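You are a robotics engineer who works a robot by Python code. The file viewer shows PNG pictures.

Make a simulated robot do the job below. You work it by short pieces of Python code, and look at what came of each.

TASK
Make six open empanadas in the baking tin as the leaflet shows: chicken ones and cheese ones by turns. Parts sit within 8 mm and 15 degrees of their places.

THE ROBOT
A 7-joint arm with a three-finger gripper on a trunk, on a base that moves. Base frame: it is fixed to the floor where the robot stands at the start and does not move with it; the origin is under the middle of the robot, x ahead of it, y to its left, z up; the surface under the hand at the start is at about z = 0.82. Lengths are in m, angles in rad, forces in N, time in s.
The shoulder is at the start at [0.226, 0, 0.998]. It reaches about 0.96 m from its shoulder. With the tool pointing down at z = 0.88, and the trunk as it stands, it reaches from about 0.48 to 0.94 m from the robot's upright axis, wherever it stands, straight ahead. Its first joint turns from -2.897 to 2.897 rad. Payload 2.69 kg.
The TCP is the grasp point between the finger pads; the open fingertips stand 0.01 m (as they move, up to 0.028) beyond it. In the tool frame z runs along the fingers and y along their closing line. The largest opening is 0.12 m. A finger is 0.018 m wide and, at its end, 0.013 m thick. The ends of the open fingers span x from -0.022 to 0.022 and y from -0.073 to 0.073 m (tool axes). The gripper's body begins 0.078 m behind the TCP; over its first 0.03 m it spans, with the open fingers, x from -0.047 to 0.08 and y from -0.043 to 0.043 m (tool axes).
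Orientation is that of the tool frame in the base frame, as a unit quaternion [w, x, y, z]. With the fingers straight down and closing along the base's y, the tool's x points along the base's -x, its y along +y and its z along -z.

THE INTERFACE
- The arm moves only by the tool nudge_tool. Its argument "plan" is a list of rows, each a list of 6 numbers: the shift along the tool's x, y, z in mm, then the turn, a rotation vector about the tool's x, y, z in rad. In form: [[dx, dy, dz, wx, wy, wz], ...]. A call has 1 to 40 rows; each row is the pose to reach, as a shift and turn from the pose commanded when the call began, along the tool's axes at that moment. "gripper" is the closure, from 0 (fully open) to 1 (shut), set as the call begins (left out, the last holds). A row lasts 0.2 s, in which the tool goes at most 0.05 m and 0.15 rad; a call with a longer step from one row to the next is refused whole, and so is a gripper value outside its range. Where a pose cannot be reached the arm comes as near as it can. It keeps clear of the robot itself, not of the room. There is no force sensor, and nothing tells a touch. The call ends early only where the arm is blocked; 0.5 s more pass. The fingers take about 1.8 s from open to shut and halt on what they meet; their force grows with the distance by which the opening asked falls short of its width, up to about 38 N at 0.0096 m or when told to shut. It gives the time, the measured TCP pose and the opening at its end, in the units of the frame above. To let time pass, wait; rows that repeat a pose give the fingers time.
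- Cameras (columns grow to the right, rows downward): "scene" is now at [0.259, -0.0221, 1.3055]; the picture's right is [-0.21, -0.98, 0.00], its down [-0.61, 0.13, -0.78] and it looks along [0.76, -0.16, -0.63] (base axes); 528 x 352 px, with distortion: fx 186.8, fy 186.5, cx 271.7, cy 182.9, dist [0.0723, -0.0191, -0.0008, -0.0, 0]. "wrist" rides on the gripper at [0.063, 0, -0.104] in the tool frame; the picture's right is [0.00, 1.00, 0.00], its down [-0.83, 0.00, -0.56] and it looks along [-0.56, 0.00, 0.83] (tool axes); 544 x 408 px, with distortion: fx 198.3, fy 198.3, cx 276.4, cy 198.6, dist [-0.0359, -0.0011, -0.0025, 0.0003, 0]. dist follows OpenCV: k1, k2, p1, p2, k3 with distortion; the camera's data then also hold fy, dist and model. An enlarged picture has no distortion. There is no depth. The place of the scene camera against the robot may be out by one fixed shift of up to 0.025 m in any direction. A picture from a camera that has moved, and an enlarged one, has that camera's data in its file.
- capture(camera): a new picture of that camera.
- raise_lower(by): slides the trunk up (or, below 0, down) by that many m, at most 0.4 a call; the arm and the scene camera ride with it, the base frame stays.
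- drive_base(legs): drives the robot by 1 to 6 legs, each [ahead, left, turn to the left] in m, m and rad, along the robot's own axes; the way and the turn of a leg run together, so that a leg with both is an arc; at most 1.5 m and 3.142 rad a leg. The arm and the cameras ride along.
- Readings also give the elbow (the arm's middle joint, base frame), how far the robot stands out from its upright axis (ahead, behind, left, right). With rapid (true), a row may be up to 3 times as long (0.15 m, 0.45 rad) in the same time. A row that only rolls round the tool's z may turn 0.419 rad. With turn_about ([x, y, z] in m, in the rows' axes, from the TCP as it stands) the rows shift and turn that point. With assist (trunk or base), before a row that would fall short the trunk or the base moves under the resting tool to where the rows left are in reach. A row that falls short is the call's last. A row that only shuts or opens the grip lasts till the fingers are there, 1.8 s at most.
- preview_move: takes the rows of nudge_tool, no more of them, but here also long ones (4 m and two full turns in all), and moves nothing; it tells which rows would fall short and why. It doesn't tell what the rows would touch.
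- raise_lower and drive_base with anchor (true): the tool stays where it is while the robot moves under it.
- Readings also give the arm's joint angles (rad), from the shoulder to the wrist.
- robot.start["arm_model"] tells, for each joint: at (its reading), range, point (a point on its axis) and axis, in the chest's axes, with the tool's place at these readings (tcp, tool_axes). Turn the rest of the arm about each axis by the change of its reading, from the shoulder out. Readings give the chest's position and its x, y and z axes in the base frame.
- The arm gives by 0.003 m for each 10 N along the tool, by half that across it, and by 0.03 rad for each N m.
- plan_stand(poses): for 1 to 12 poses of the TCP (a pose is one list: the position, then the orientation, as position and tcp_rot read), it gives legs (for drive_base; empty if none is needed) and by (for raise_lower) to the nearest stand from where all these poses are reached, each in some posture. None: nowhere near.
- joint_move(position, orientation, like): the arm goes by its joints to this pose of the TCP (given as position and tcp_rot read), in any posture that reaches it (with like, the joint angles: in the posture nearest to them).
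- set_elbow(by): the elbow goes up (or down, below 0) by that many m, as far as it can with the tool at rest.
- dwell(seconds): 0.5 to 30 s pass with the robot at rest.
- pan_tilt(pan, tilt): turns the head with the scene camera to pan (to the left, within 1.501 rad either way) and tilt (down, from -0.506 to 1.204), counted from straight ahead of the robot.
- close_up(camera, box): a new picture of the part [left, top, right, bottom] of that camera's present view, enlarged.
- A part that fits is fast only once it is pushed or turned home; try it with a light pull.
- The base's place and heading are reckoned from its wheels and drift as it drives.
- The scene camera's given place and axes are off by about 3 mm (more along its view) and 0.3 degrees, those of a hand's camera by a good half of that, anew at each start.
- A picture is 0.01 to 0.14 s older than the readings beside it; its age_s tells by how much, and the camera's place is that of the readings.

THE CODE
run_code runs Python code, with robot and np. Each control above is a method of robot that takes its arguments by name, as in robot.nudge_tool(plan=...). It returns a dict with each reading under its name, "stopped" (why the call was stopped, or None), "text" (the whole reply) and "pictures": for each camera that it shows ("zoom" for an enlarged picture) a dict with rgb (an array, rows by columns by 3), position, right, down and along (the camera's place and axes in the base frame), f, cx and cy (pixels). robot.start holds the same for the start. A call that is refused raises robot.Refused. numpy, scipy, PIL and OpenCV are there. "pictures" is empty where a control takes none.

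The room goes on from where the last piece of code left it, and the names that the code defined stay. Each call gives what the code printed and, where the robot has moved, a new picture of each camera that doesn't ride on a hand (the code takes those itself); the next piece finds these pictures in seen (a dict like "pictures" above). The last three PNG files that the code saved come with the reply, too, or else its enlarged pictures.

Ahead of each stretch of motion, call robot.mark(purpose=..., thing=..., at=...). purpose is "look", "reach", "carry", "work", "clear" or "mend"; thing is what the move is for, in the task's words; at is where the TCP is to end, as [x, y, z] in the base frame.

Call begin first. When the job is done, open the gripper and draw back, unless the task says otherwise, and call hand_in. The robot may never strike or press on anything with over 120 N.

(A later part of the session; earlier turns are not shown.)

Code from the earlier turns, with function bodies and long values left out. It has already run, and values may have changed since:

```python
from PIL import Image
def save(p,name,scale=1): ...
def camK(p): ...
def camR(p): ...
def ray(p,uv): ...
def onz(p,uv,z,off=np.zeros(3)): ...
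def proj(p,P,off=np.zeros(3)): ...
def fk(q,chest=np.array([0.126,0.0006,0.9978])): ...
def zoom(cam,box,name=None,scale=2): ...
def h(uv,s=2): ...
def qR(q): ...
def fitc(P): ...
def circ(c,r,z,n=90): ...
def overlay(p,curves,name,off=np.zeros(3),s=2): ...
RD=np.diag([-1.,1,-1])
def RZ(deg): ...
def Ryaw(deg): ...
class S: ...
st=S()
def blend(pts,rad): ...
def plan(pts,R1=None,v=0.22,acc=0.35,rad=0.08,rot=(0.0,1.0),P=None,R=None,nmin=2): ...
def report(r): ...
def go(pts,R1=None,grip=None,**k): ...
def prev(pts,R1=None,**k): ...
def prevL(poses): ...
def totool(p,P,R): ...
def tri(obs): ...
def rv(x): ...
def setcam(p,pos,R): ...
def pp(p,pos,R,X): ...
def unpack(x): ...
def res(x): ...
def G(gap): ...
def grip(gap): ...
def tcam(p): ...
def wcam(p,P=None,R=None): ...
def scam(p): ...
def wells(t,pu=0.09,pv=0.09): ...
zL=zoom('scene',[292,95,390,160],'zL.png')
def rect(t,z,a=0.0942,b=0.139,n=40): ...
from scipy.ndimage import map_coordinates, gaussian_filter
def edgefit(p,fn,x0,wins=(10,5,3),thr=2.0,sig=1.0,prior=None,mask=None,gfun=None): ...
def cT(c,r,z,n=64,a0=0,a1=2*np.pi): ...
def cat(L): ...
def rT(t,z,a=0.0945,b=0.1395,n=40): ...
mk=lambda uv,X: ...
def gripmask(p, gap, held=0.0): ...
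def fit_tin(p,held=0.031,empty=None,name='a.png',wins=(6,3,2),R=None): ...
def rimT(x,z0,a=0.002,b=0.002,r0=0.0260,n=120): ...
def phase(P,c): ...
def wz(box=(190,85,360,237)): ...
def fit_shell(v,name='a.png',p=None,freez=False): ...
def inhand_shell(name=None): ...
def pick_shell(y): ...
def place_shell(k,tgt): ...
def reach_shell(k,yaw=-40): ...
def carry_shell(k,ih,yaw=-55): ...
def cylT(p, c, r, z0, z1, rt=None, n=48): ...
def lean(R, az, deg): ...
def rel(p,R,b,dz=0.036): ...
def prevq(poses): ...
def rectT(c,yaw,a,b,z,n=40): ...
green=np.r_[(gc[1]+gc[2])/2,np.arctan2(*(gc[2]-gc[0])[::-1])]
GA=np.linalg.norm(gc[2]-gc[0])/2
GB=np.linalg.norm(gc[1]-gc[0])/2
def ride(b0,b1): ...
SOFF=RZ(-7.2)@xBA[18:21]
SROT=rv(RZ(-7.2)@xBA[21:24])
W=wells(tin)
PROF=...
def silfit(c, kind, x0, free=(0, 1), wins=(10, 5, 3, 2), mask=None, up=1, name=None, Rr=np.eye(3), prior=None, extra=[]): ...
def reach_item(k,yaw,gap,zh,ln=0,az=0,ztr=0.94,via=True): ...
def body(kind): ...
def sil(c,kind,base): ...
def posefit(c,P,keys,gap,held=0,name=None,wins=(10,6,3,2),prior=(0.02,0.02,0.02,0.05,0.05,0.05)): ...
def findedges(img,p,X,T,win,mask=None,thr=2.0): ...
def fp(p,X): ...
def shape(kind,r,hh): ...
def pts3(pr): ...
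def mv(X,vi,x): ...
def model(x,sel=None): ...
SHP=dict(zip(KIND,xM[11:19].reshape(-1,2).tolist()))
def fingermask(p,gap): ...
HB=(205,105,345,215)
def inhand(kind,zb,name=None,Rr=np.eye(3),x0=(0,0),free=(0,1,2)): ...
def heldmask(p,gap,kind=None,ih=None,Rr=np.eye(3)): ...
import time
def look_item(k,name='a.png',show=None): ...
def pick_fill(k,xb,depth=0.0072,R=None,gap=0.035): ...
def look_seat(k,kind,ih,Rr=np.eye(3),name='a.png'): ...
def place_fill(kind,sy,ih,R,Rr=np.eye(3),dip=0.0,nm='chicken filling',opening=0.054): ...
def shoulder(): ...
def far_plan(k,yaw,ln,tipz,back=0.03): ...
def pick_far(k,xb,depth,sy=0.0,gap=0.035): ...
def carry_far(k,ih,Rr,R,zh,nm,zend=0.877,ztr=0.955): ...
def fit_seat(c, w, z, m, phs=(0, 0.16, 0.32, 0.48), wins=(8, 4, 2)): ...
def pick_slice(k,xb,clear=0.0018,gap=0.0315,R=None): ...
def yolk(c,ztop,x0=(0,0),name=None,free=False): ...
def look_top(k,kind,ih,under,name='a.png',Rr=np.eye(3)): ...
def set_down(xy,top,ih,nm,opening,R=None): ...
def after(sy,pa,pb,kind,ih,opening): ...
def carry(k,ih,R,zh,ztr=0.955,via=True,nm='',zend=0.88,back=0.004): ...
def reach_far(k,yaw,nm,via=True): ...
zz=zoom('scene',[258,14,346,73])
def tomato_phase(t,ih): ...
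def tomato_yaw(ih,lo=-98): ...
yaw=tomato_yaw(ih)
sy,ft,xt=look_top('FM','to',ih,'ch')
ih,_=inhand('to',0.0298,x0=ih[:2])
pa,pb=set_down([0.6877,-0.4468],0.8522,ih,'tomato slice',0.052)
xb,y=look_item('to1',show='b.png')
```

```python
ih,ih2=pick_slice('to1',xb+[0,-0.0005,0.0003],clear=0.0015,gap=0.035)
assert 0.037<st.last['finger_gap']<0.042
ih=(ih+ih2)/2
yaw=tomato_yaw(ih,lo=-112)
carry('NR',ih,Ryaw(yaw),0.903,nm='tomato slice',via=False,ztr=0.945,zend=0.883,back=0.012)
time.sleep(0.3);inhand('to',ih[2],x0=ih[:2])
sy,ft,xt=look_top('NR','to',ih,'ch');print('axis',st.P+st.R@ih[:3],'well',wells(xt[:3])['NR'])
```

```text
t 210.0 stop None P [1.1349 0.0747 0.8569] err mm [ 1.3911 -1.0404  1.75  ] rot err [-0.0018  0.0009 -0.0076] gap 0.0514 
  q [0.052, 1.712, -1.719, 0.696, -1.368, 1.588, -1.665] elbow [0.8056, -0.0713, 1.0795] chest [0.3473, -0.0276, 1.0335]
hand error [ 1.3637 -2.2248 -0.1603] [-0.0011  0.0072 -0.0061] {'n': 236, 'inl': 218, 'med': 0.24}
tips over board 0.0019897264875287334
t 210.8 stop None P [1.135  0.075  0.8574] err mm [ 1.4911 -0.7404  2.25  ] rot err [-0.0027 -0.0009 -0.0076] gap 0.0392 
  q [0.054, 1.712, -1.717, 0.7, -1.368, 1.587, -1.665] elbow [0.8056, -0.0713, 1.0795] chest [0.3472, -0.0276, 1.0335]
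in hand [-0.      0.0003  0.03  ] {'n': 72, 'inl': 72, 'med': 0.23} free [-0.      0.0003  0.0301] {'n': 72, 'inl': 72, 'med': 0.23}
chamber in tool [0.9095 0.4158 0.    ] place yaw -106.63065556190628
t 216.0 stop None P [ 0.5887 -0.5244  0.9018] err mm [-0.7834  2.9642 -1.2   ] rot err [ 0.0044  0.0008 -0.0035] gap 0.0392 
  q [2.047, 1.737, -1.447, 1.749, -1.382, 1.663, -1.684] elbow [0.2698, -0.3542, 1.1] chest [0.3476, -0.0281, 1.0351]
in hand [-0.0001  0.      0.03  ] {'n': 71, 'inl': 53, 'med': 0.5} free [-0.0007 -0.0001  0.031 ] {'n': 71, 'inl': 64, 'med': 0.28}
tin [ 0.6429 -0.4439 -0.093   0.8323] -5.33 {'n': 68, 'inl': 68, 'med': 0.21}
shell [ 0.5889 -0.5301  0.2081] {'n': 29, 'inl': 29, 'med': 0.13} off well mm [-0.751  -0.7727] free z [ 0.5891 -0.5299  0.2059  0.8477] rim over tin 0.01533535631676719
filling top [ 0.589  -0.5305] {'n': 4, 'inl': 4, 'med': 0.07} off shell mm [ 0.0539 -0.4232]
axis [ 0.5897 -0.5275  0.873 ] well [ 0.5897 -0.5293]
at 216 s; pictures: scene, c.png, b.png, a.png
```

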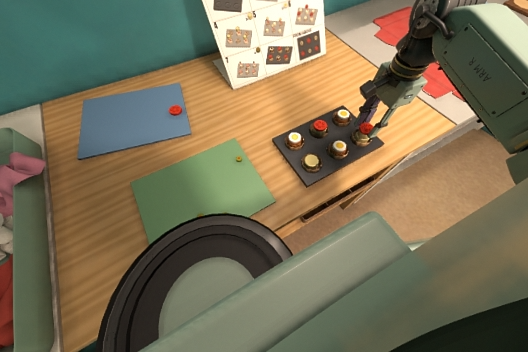

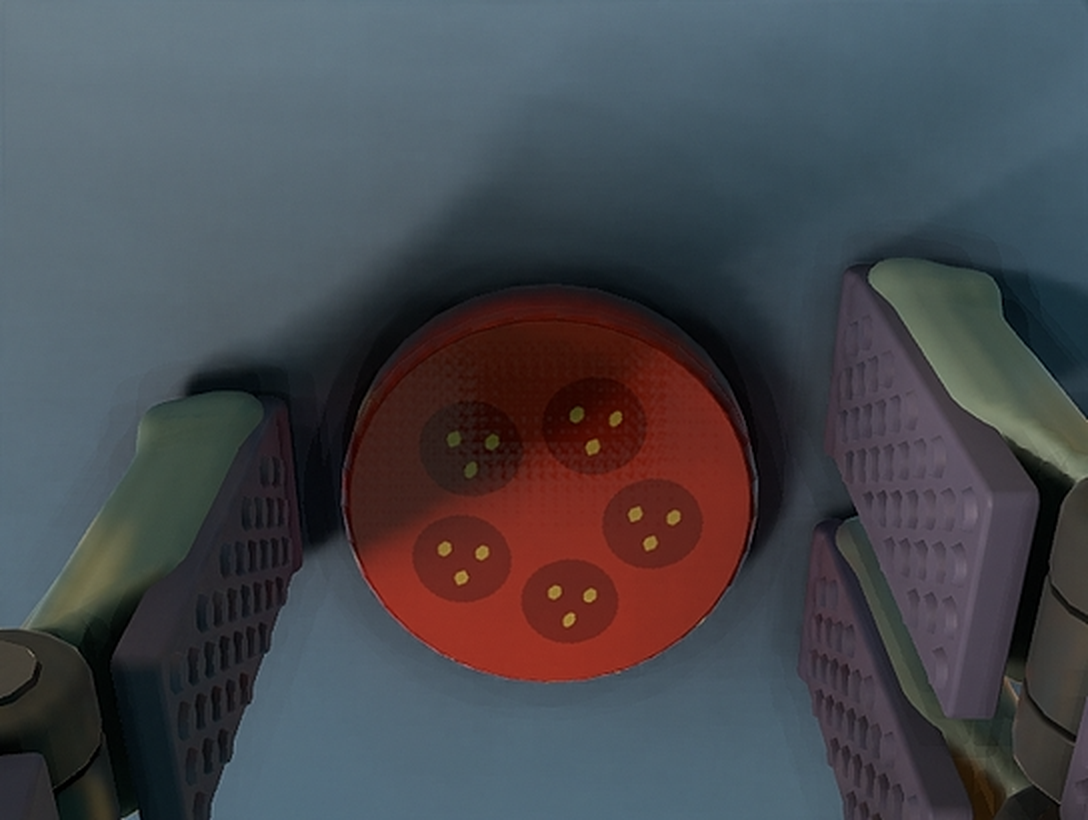

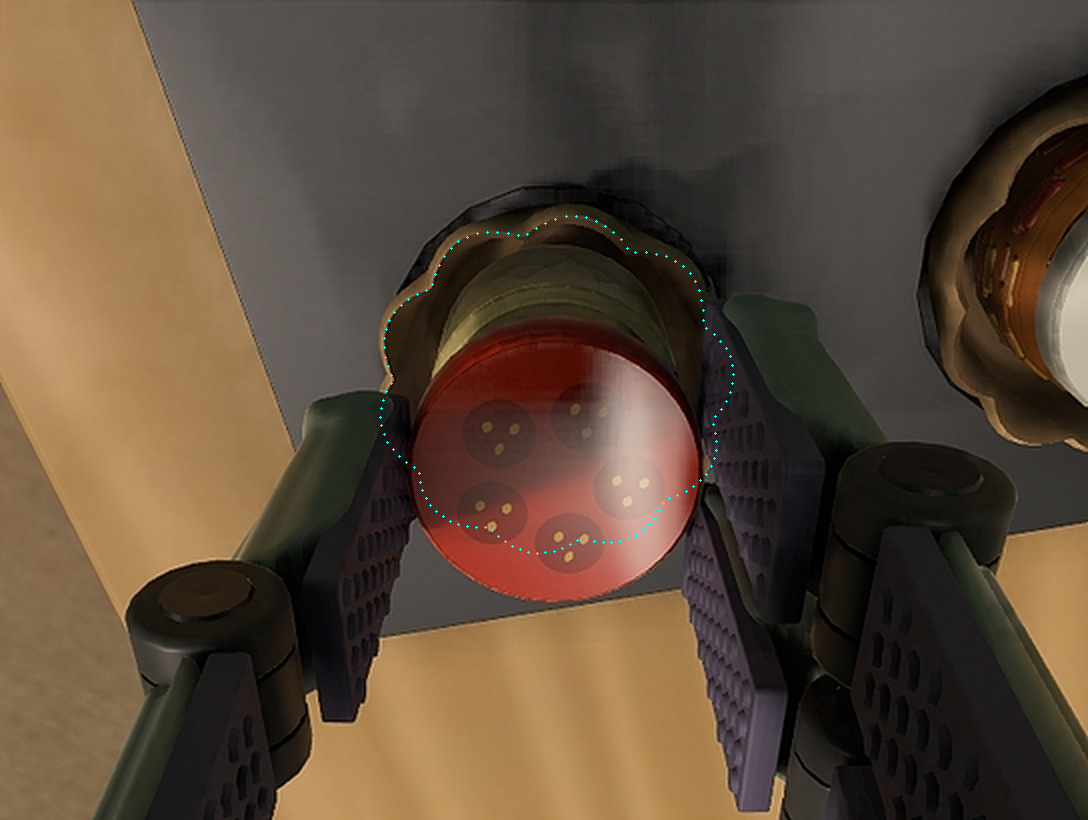

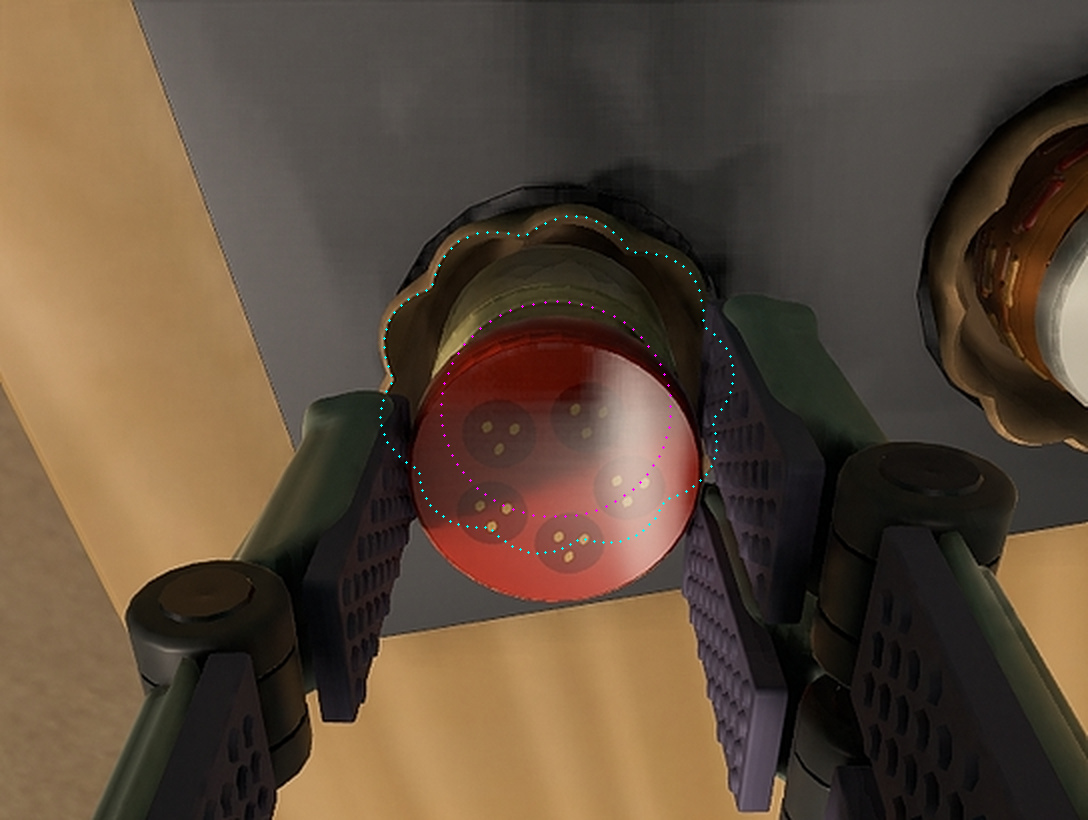

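```python
pa,pb=set_down([0.5893,-0.5295],0.8527,ih,'tomato slice',0.052)
after(sy,pa,pb,'to',ih,0.052)
reach_item('to3',-75,None,0.882,via=False,ztr=0.95)
xb,y=look_item('to3',show='b.png')
```

```text
t 217.3 stop None P [ 0.5876 -0.527   0.8829] err mm [-1.4552  2.413   0.1798] rot err [ 0.0056 -0.0008 -0.0035] gap 0.0392 
  q [2.049, 1.71, -1.478, 1.752, -1.412, 1.637, -1.689] elbow [0.2716, -0.3531, 1.0876] chest [0.3477, -0.0281, 1.0352]
t 218.1 stop None P [ 0.5876 -0.5269  0.8829] err mm [-1.4552  2.513   0.1798] rot err [ 0.0056 -0.0008 -0.0035] gap 0.0524 
  q [2.049, 1.71, -1.478, 1.754, -1.412, 1.637, -1.688] elbow [0.2716, -0.3531, 1.0876] chest [0.3477, -0.0281, 1.0351]
moved on release (tool mm) [-0.9884 -0.3157  1.6494] off shell mm [0.1337 0.3198] top over rim 0.014839239282830263 {'n': 65, 'inl': 52, 'med': 0.51}
t 222.3 stop None P [ 1.0322 -0.1199  0.8819] err mm [ 0.9851  0.6313 -0.1   ] rot err [-0.0024 -0.0032 -0.0052] gap 0.0524 
  q [0.714, 1.785, -1.609, 1.4, -1.354, 1.569, -1.274] elbow [0.7077, -0.2771, 1.111] chest [0.3477, -0.0281, 1.0351]
hand error [1.4591 1.2038 0.7014] [-0.0092  0.0071 -0.0057] {'n': 162, 'inl': 156, 'med': 0.2}
to3 true frame [ 1.0313 -0.1206  0.825 ] {'n': 90, 'inl': 81, 'med': 0.26} free z [ 1.0314 -0.1197  0.8266] {'n': 98, 'inl': 91, 'med': 0.28}
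in my frame [ 1.0303 -0.1213  0.8243]
at 222 s; pictures: scene, d.png, b.png, a.png
```

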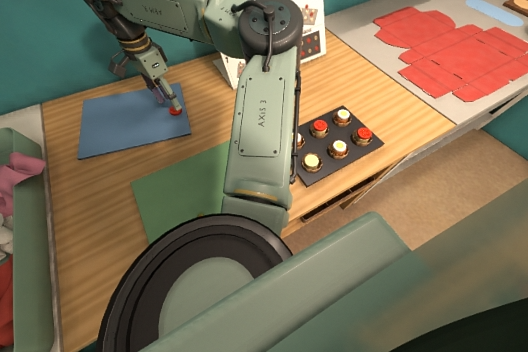

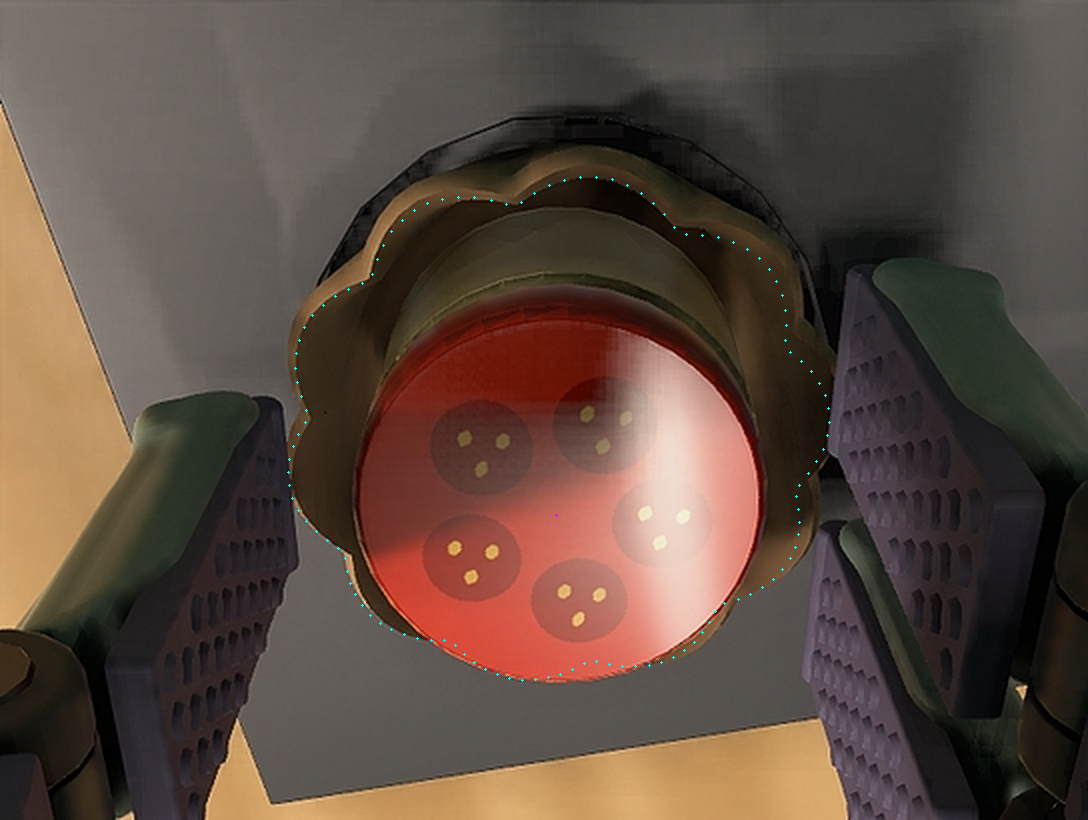

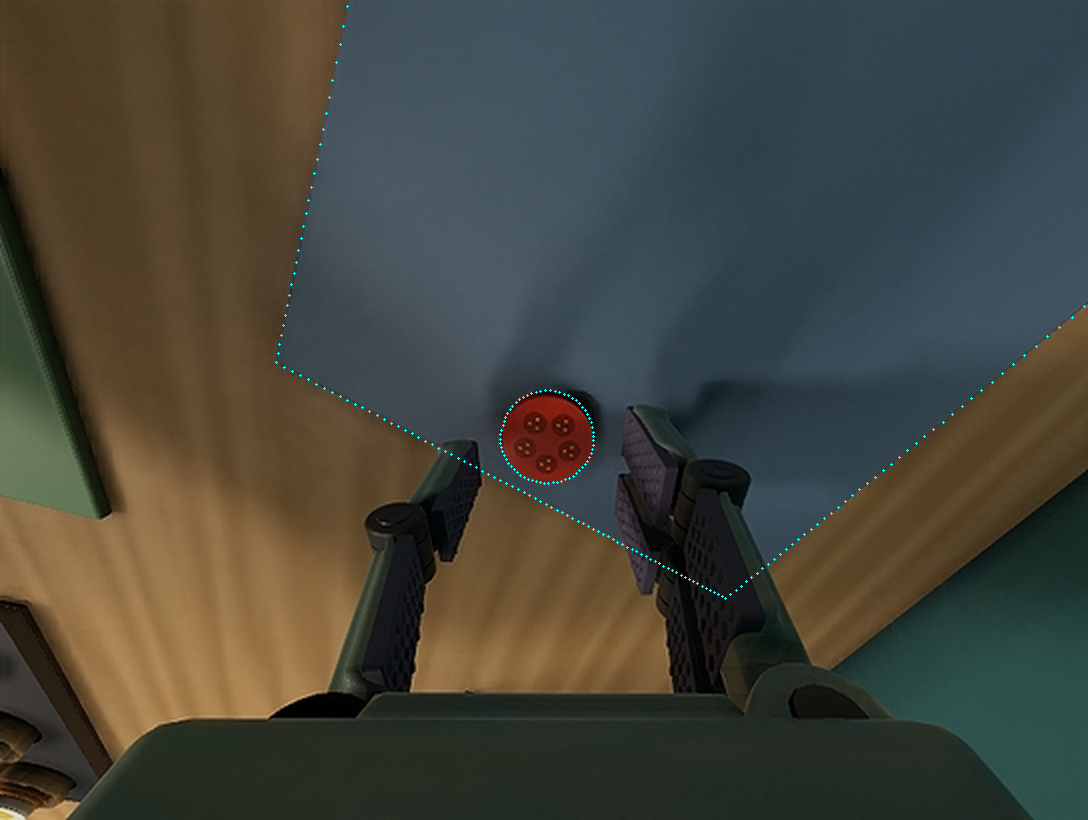

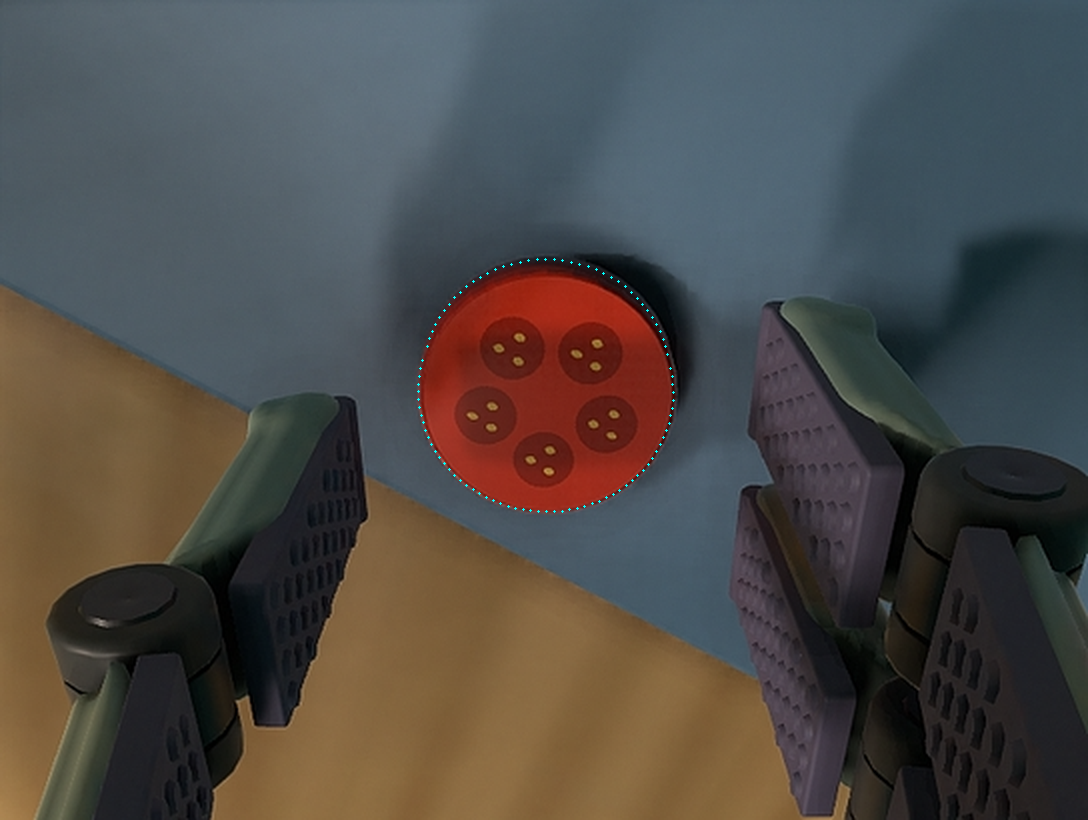

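```python
ih,ih2=pick_slice('to3',xb+[0,0.0004,0.0010],clear=0.0015,gap=0.035)
assert 0.037<st.last['finger_gap']<0.042
ih=(ih+ih2)/2
yaw=tomato_yaw(ih,lo=-110)
carry('NL',ih,Ryaw(yaw),0.903,nm='tomato slice',via=False,ztr=0.945,zend=0.883)
time.sleep(0.3);inhand('to',ih[2],x0=ih[:2])
sy,ft,xt=look_top('NL','to',ih,'ch');print('axis',st.P+st.R@ih[:3],'well',wells(xt[:3])['NL'])
```

```text
t 223.3 stop None P [ 1.0307 -0.122   0.8559] err mm [ 0.4429 -1.1094  1.1191] rot err [-0.0016  0.0012 -0.0052] gap 0.0524 
  q [0.721, 1.751, -1.637, 1.417, -1.384, 1.532, -1.267] elbow [0.7092, -0.2839, 1.0998] chest [0.3476, -0.0281, 1.0352]
hand error [ 1.258  -0.0084  0.7793] [-0.0083  0.0055 -0.0051] {'n': 147, 'inl': 145, 'med': 0.16}
tips over board 0.0025602019121198326
t 224.1 stop None P [ 1.0303 -0.12    0.8563] err mm [0.0429 0.8906 1.5191] rot err [-0.0016  0.0012 -0.0052] gap 0.039 
  q [0.719, 1.752, -1.637, 1.415, -1.382, 1.534, -1.267] elbow [0.7092, -0.2839, 1.0998] chest [0.3474, -0.0281, 1.0352]
in hand [0.001  0.0002 0.0306] {'n': 71, 'inl': 68, 'med': 0.29} free [0.0013 0.0002 0.0299] {'n': 71, 'inl': 69, 'med': 0.2}
chamber in tool [ 0.8259 -0.5638  0.    ] place yaw -93.52009844856889
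t 228.1 stop None P [ 0.6049 -0.348   0.9021] err mm [-0.8412  1.3211 -0.9   ] rot err [ 0.0029  0.0027 -0.0008] gap 0.039 
  q [2.084, 1.534, -1.243, 2.292, -1.375, 1.843, -1.405] elbow [0.2566, -0.3473, 1.0354] chest [0.3474, -0.0275, 1.0373]
in hand [0.0012 0.0002 0.0302] {'n': 69, 'inl': 59, 'med': 0.27} free [0.0011 0.0002 0.0306] {'n': 72, 'inl': 65, 'med': 0.29}
tin [ 0.6441 -0.4428 -0.0926  0.833 ] -5.31 {'n': 92, 'inl': 88, 'med': 0.23}
shell [ 0.6097 -0.348   0.3888] {'n': 48, 'inl': 48, 'med': 0.01} off well mm [2.0069 0.9995] free z [ 0.6096 -0.3482  0.3875  0.8471] rim over tin 0.014101872121706882
filling top [ 0.6114 -0.3469] {'n': 19, 'inl': 19, 'med': 0.19} off shell mm [1.7135 1.0824]
axis [ 0.606  -0.3482  0.8728] well [ 0.6077 -0.349 ]
at 228 s; pictures: scene, c.png, b.png, a.png
```

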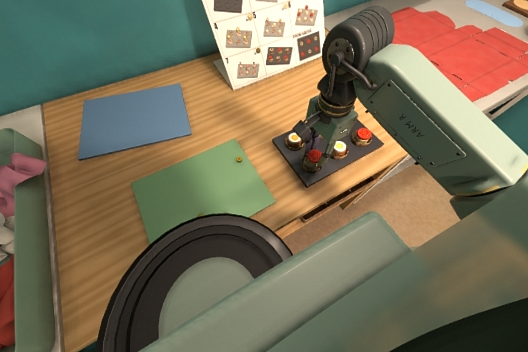

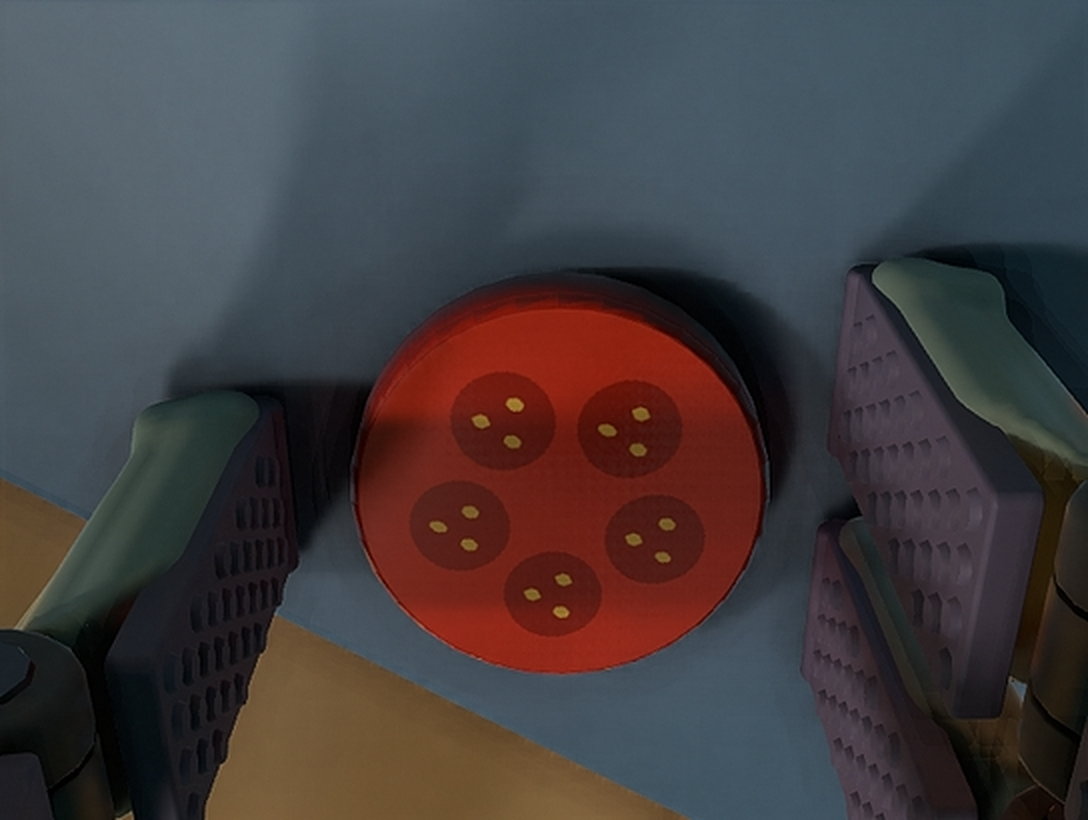

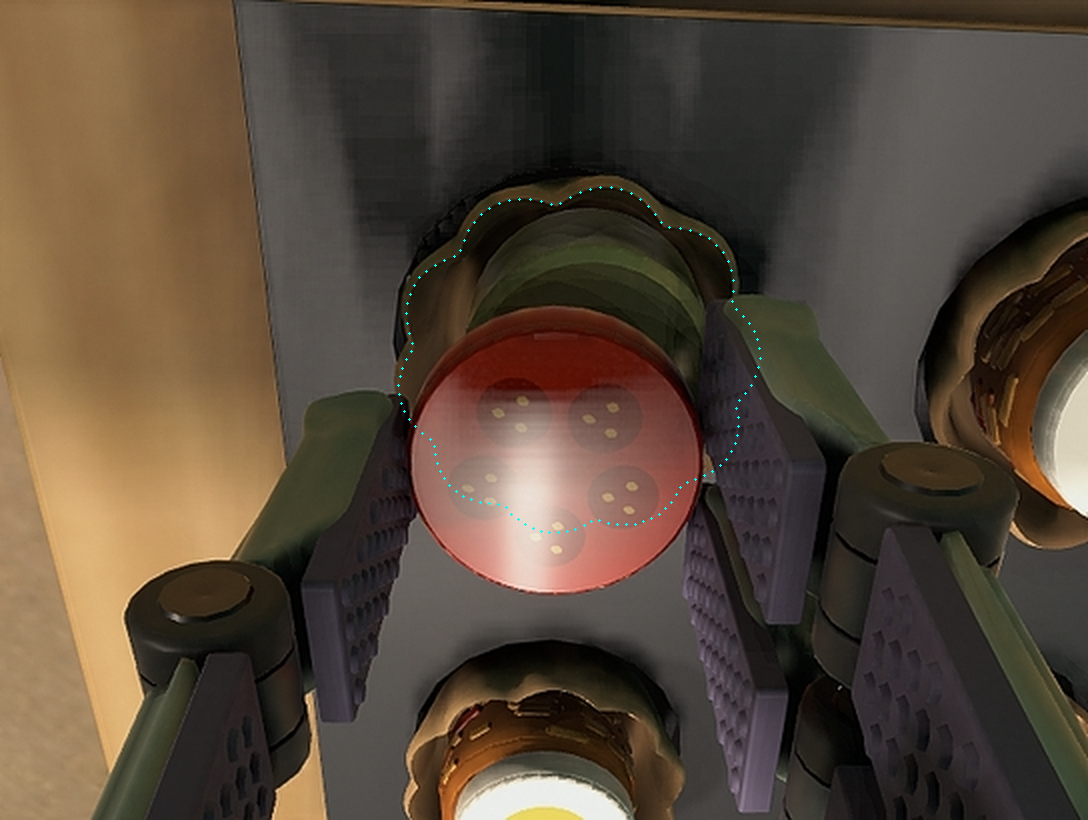

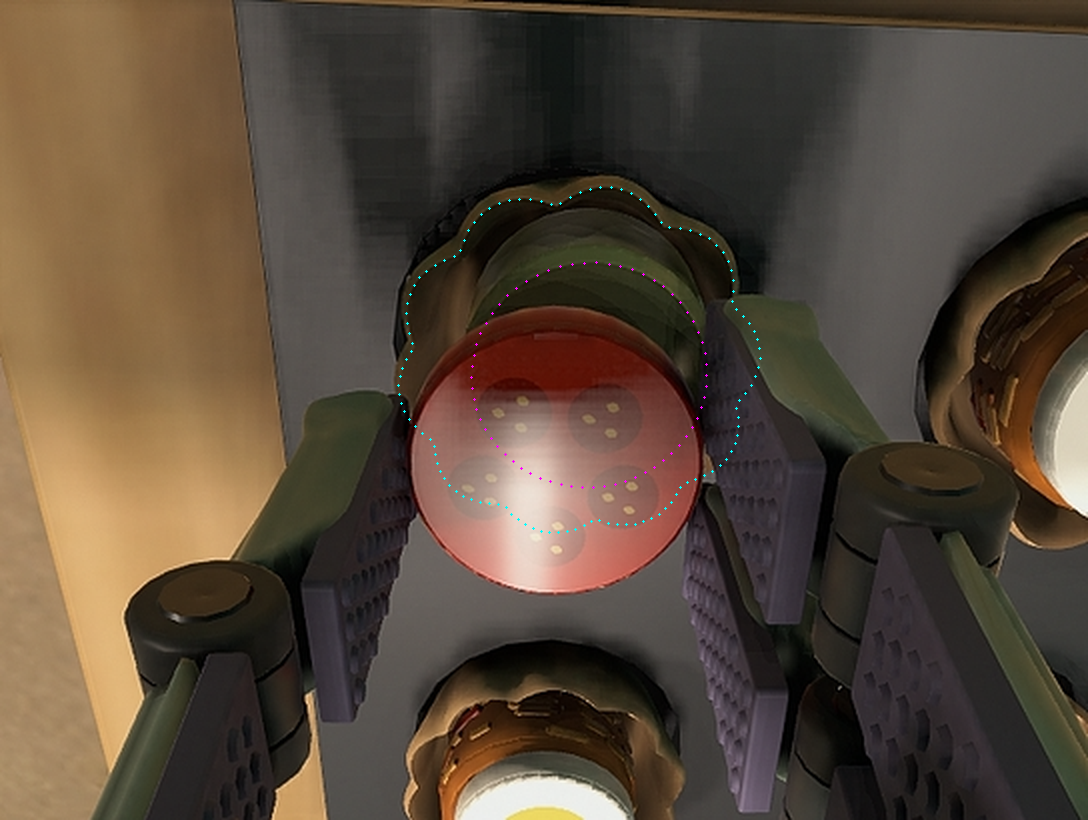

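```python
pa,pb=set_down([0.6091,-0.3481],0.8524,ih,'tomato slice',0.052)
after(sy,pa,pb,'to',ih,0.052)
pO=scam(zoom('scene',[185,140,290,225],'a.png'))
print(st.last['text'])
```

```text
t 229.5 stop None P [ 0.6083 -0.348   0.8817] err mm [-0.499   1.2291 -0.9437] rot err [ 0.0043  0.0013 -0.0008] gap 0.039 
  q [2.08, 1.52, -1.281, 2.297, -1.41, 1.822, -1.405] elbow [0.2573, -0.3509, 1.0249] chest [0.3465, -0.0272, 1.0314]
t 230.2 stop None P [ 0.6084 -0.348   0.8816] err mm [-0.399   1.2291 -1.0437] rot err [ 0.0043  0.0013 -0.0008] gap 0.0515 
  q [2.08, 1.52, -1.281, 2.297, -1.41, 1.822, -1.405] elbow [0.2573, -0.3509, 1.0249] chest [0.3466, -0.0273, 1.0314]
moved on release (tool mm) [ 0.0041 -0.0029  0.0997] off shell mm [ 0.1934 -0.368 ] top over rim 0.013043645554301375 {'n': 82, 'inl': 69, 'med': 0.26}
clock: 230.2
position: [0.6084, -0.348, 0.8816]
tcp_rot: [-0.002, 0.729, 0.685, 0.001]
finger_gap: 0.0515
joint angles: [2.08, 1.52, -1.281, 2.297, -1.41, 1.822, -1.405]
elbow: [0.2573, -0.3509, 1.0249]
joints allow a turn about the tool's z of: [0.349, -1.571]
trunk travel left (down, up): [-0.612, 0.002]
robot x, y, heading: [0.2228, -0.0122, -0.129]
stands out: [0.472, 0.306, 0.306, 0.392]
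chest position: [0.3466, -0.0273, 1.0314]
chest axes: [[0.992, -0.1262, 0.0], [0.1262, 0.992, 0.0], [0.0, 0.0, 1.0]]
head pan, tilt: [-0.501, 1.1]
at 230 s; pictures: scene, d.png, a.png
```

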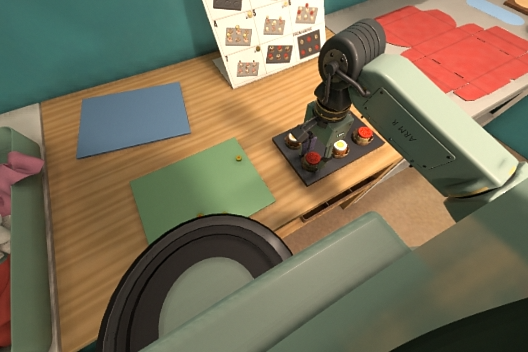

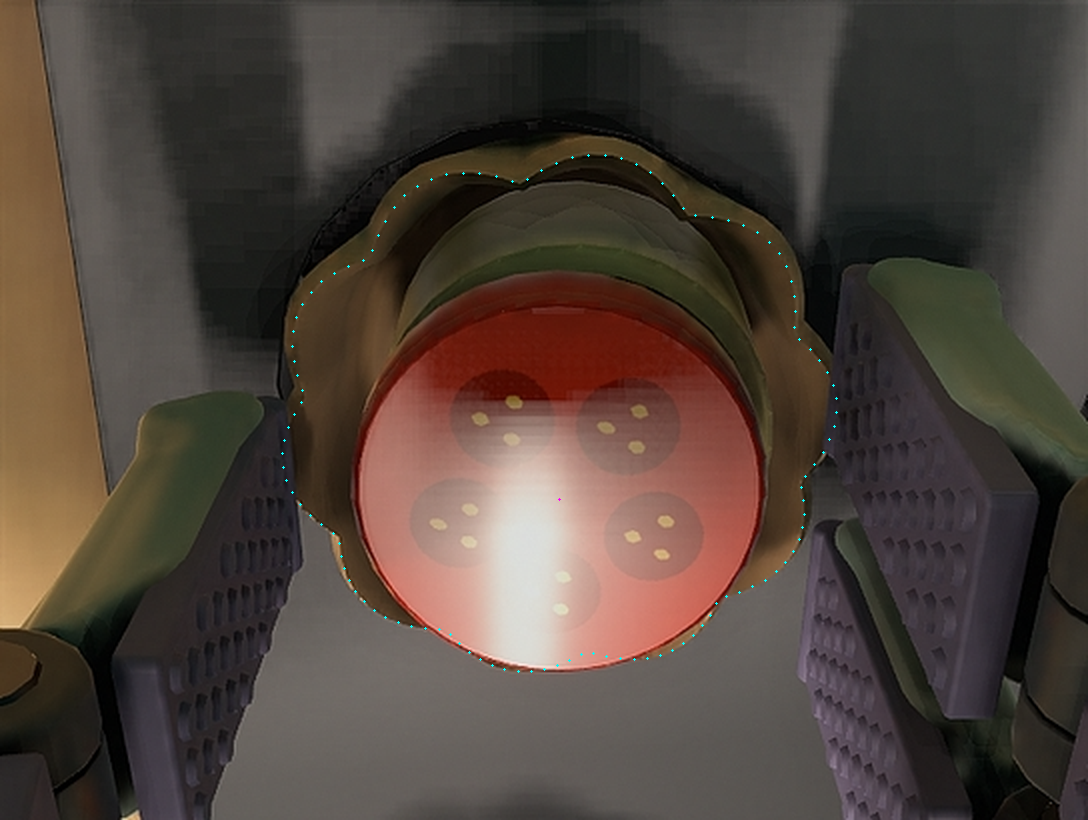

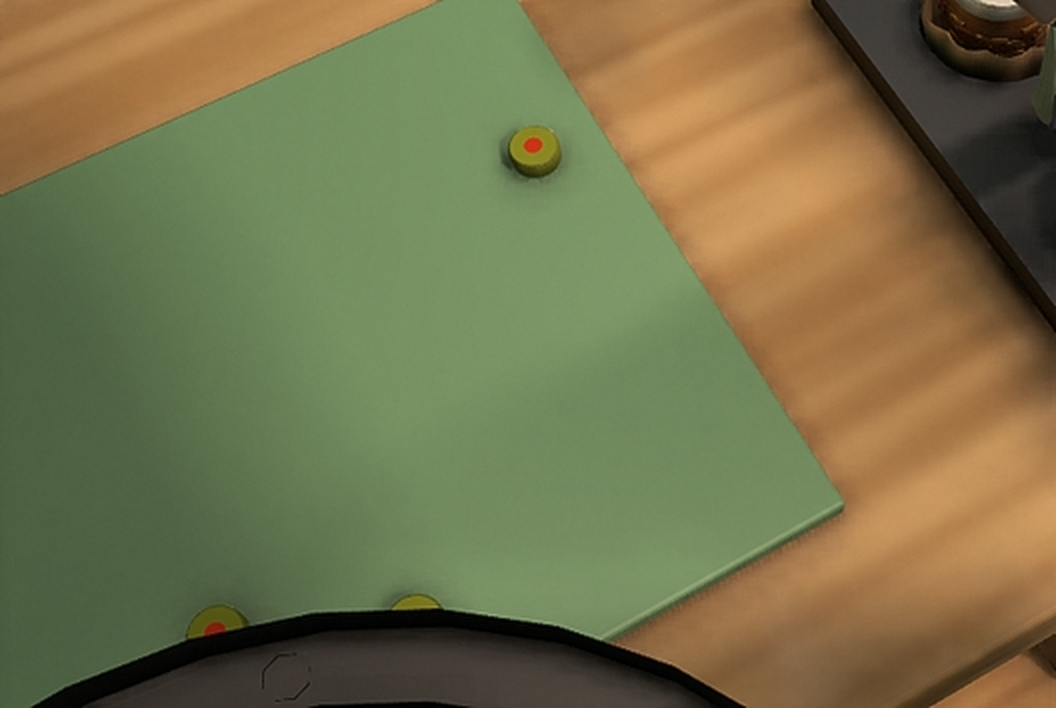

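```python
print(HB,SOFF,SROT,green,GA,GB,W)
ps=robot.capture(camera='scene')['pictures']['scene'];save(ps,'a.png',2)
```

```text
(205, 105, 345, 215) [ 0.0015 -0.0088 -0.0145] [[ 1.     -0.      0.0058]
 [ 0.      1.     -0.0007]
 [-0.0058  0.0007  1.    ]] [ 0.7178 -0.054  -0.083 ] 0.12417790665009615 0.15372550211334488 {'FL': array([ 0.6957, -0.3563]), 'FM': array([ 0.6875, -0.446 ]), 'FR': array([ 0.6794, -0.5356]), 'NL': array([ 0.606 , -0.3482]), 'NM': array([ 0.5979, -0.4378]), 'NR': array([ 0.5897, -0.5275])}
at 230 s; pictures: a.png
```

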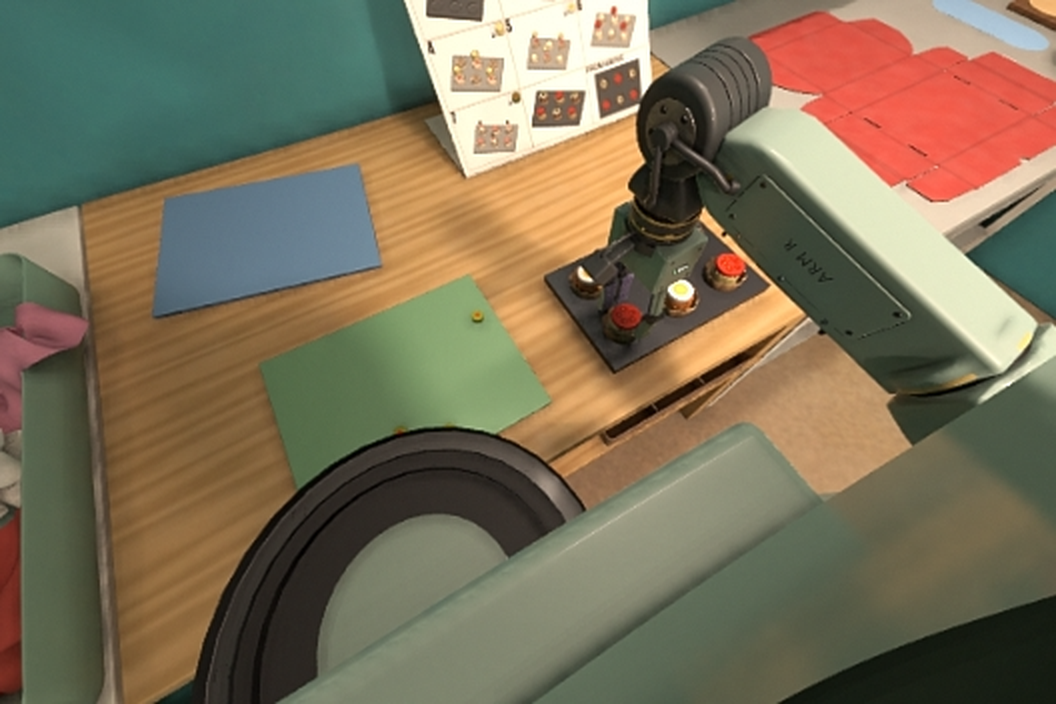

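```python
pz=scam(zoom('scene',[205,125,275,175],'a.png'))
print(pz['rgb'].shape)
o3=onz(pO,h((533,145)),0.835);print(o3, proj(pz,o3))
for yaw in (-93.5,-80,-70,-60,-45):
    R=Ryaw(yaw)
    print(yaw,prevq([([st.P[0],st.P[1],0.94],st.R),([o3[0],o3[1],0.94],R),([o3[0],o3[1],0.855],R),([o3[0],o3[1],0.94],R),([*W['FR'],0.94],R),([*W['FR'],0.888],R)]))
save(robot.start['pictures']['scene'],'b.png',2)
save(wz(HB),'c.png',2)
```

```text
(354, 528, 3)
[ 0.7447 -0.189   0.835 ] [252.2184 228.4075]
-93.5 ok
-80 ok
-70 ok
-60 ok
-45 ok
at 230 s; pictures: scene, a.png, b.png, c.png
```

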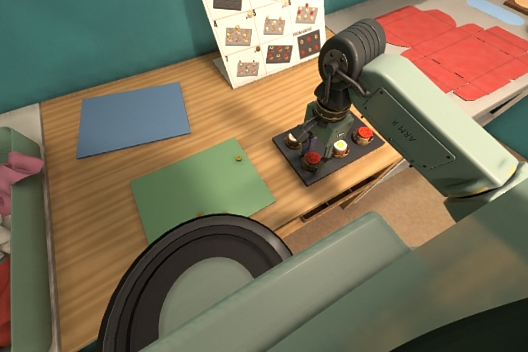

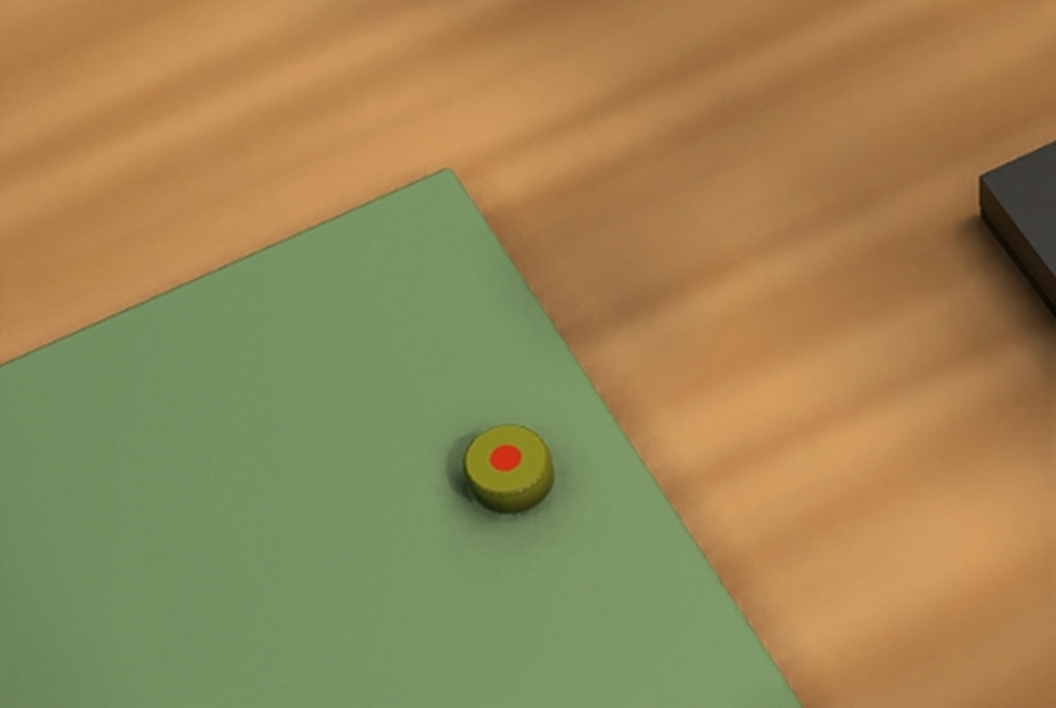

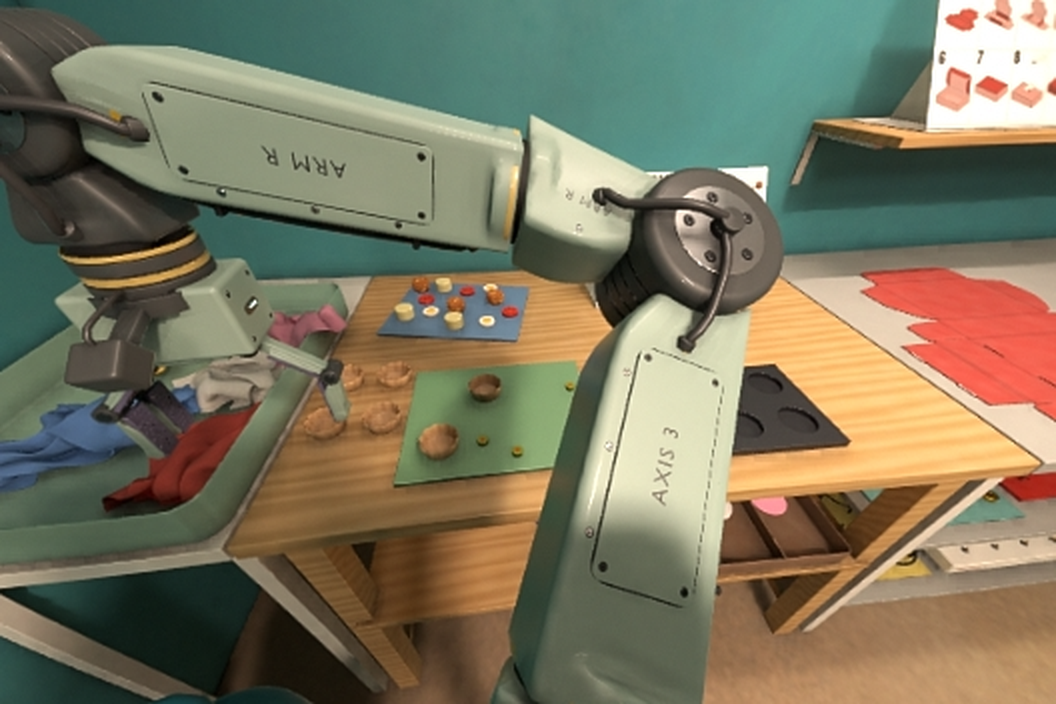

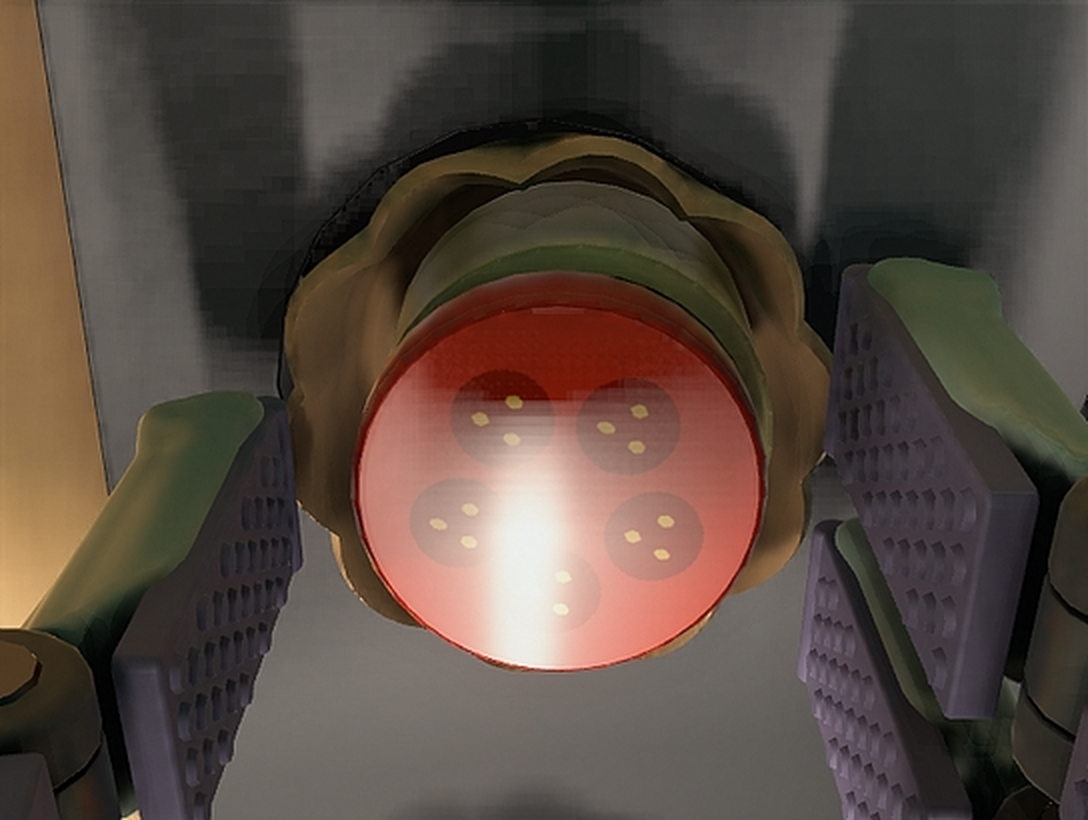

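```python
o3=onz(pz,h((505,458)),0.834);print(o3)
R=Ryaw(-75)
robot.mark(purpose='reach',thing='olive',at=[o3[0],o3[1],0.855])
pts=[[st.P[0],st.P[1],0.935],[o3[0],o3[1],0.93],[o3[0],o3[1],0.882]]
rows,_,_=plan(pts,R,rad=0.05,rot=(0.12,0.9));print(robot.preview_move(plan=rows)['text'])
X=st.P+np.array(rows)[:,:3]@st.R.T/1000;print(np.round(X,4))
go(pts,R,rad=0.05,rot=(0.12,0.9));time.sleep(0.5)
pw=zoom('wrist',[30,0,520,300],'a.png');p=wz();save(p,'b.png',2)
```

```text
[ 0.7452 -0.1892  0.834 ]
every row is in reach
[[ 0.6088 -0.3492  0.8857]
 [ 0.609  -0.349   0.9036]
 [ 0.6223 -0.3333  0.9299]
 [ 0.6491 -0.302   0.9335]
 [ 0.6762 -0.2702  0.9325]
 [ 0.7033 -0.2384  0.9315]
 [ 0.7301 -0.207   0.9272]
 [ 0.7449 -0.1896  0.9028]
 [ 0.7452 -0.1892  0.885 ]
 [ 0.7452 -0.1892  0.882 ]]
t 232.8 stop None P [ 0.7436 -0.1873  0.8817] err mm [-1.628   1.8862 -0.3   ] rot err [ 0.      0.     -0.0036] gap 0.0515 
  q [1.546, 1.806, -1.401, 2.353, -1.285, 1.525, -1.138] elbow [0.4451, -0.392, 1.1248] chest [0.3478, -0.0283, 1.0352]
at 233 s; pictures: scene, a.png, b.png
```

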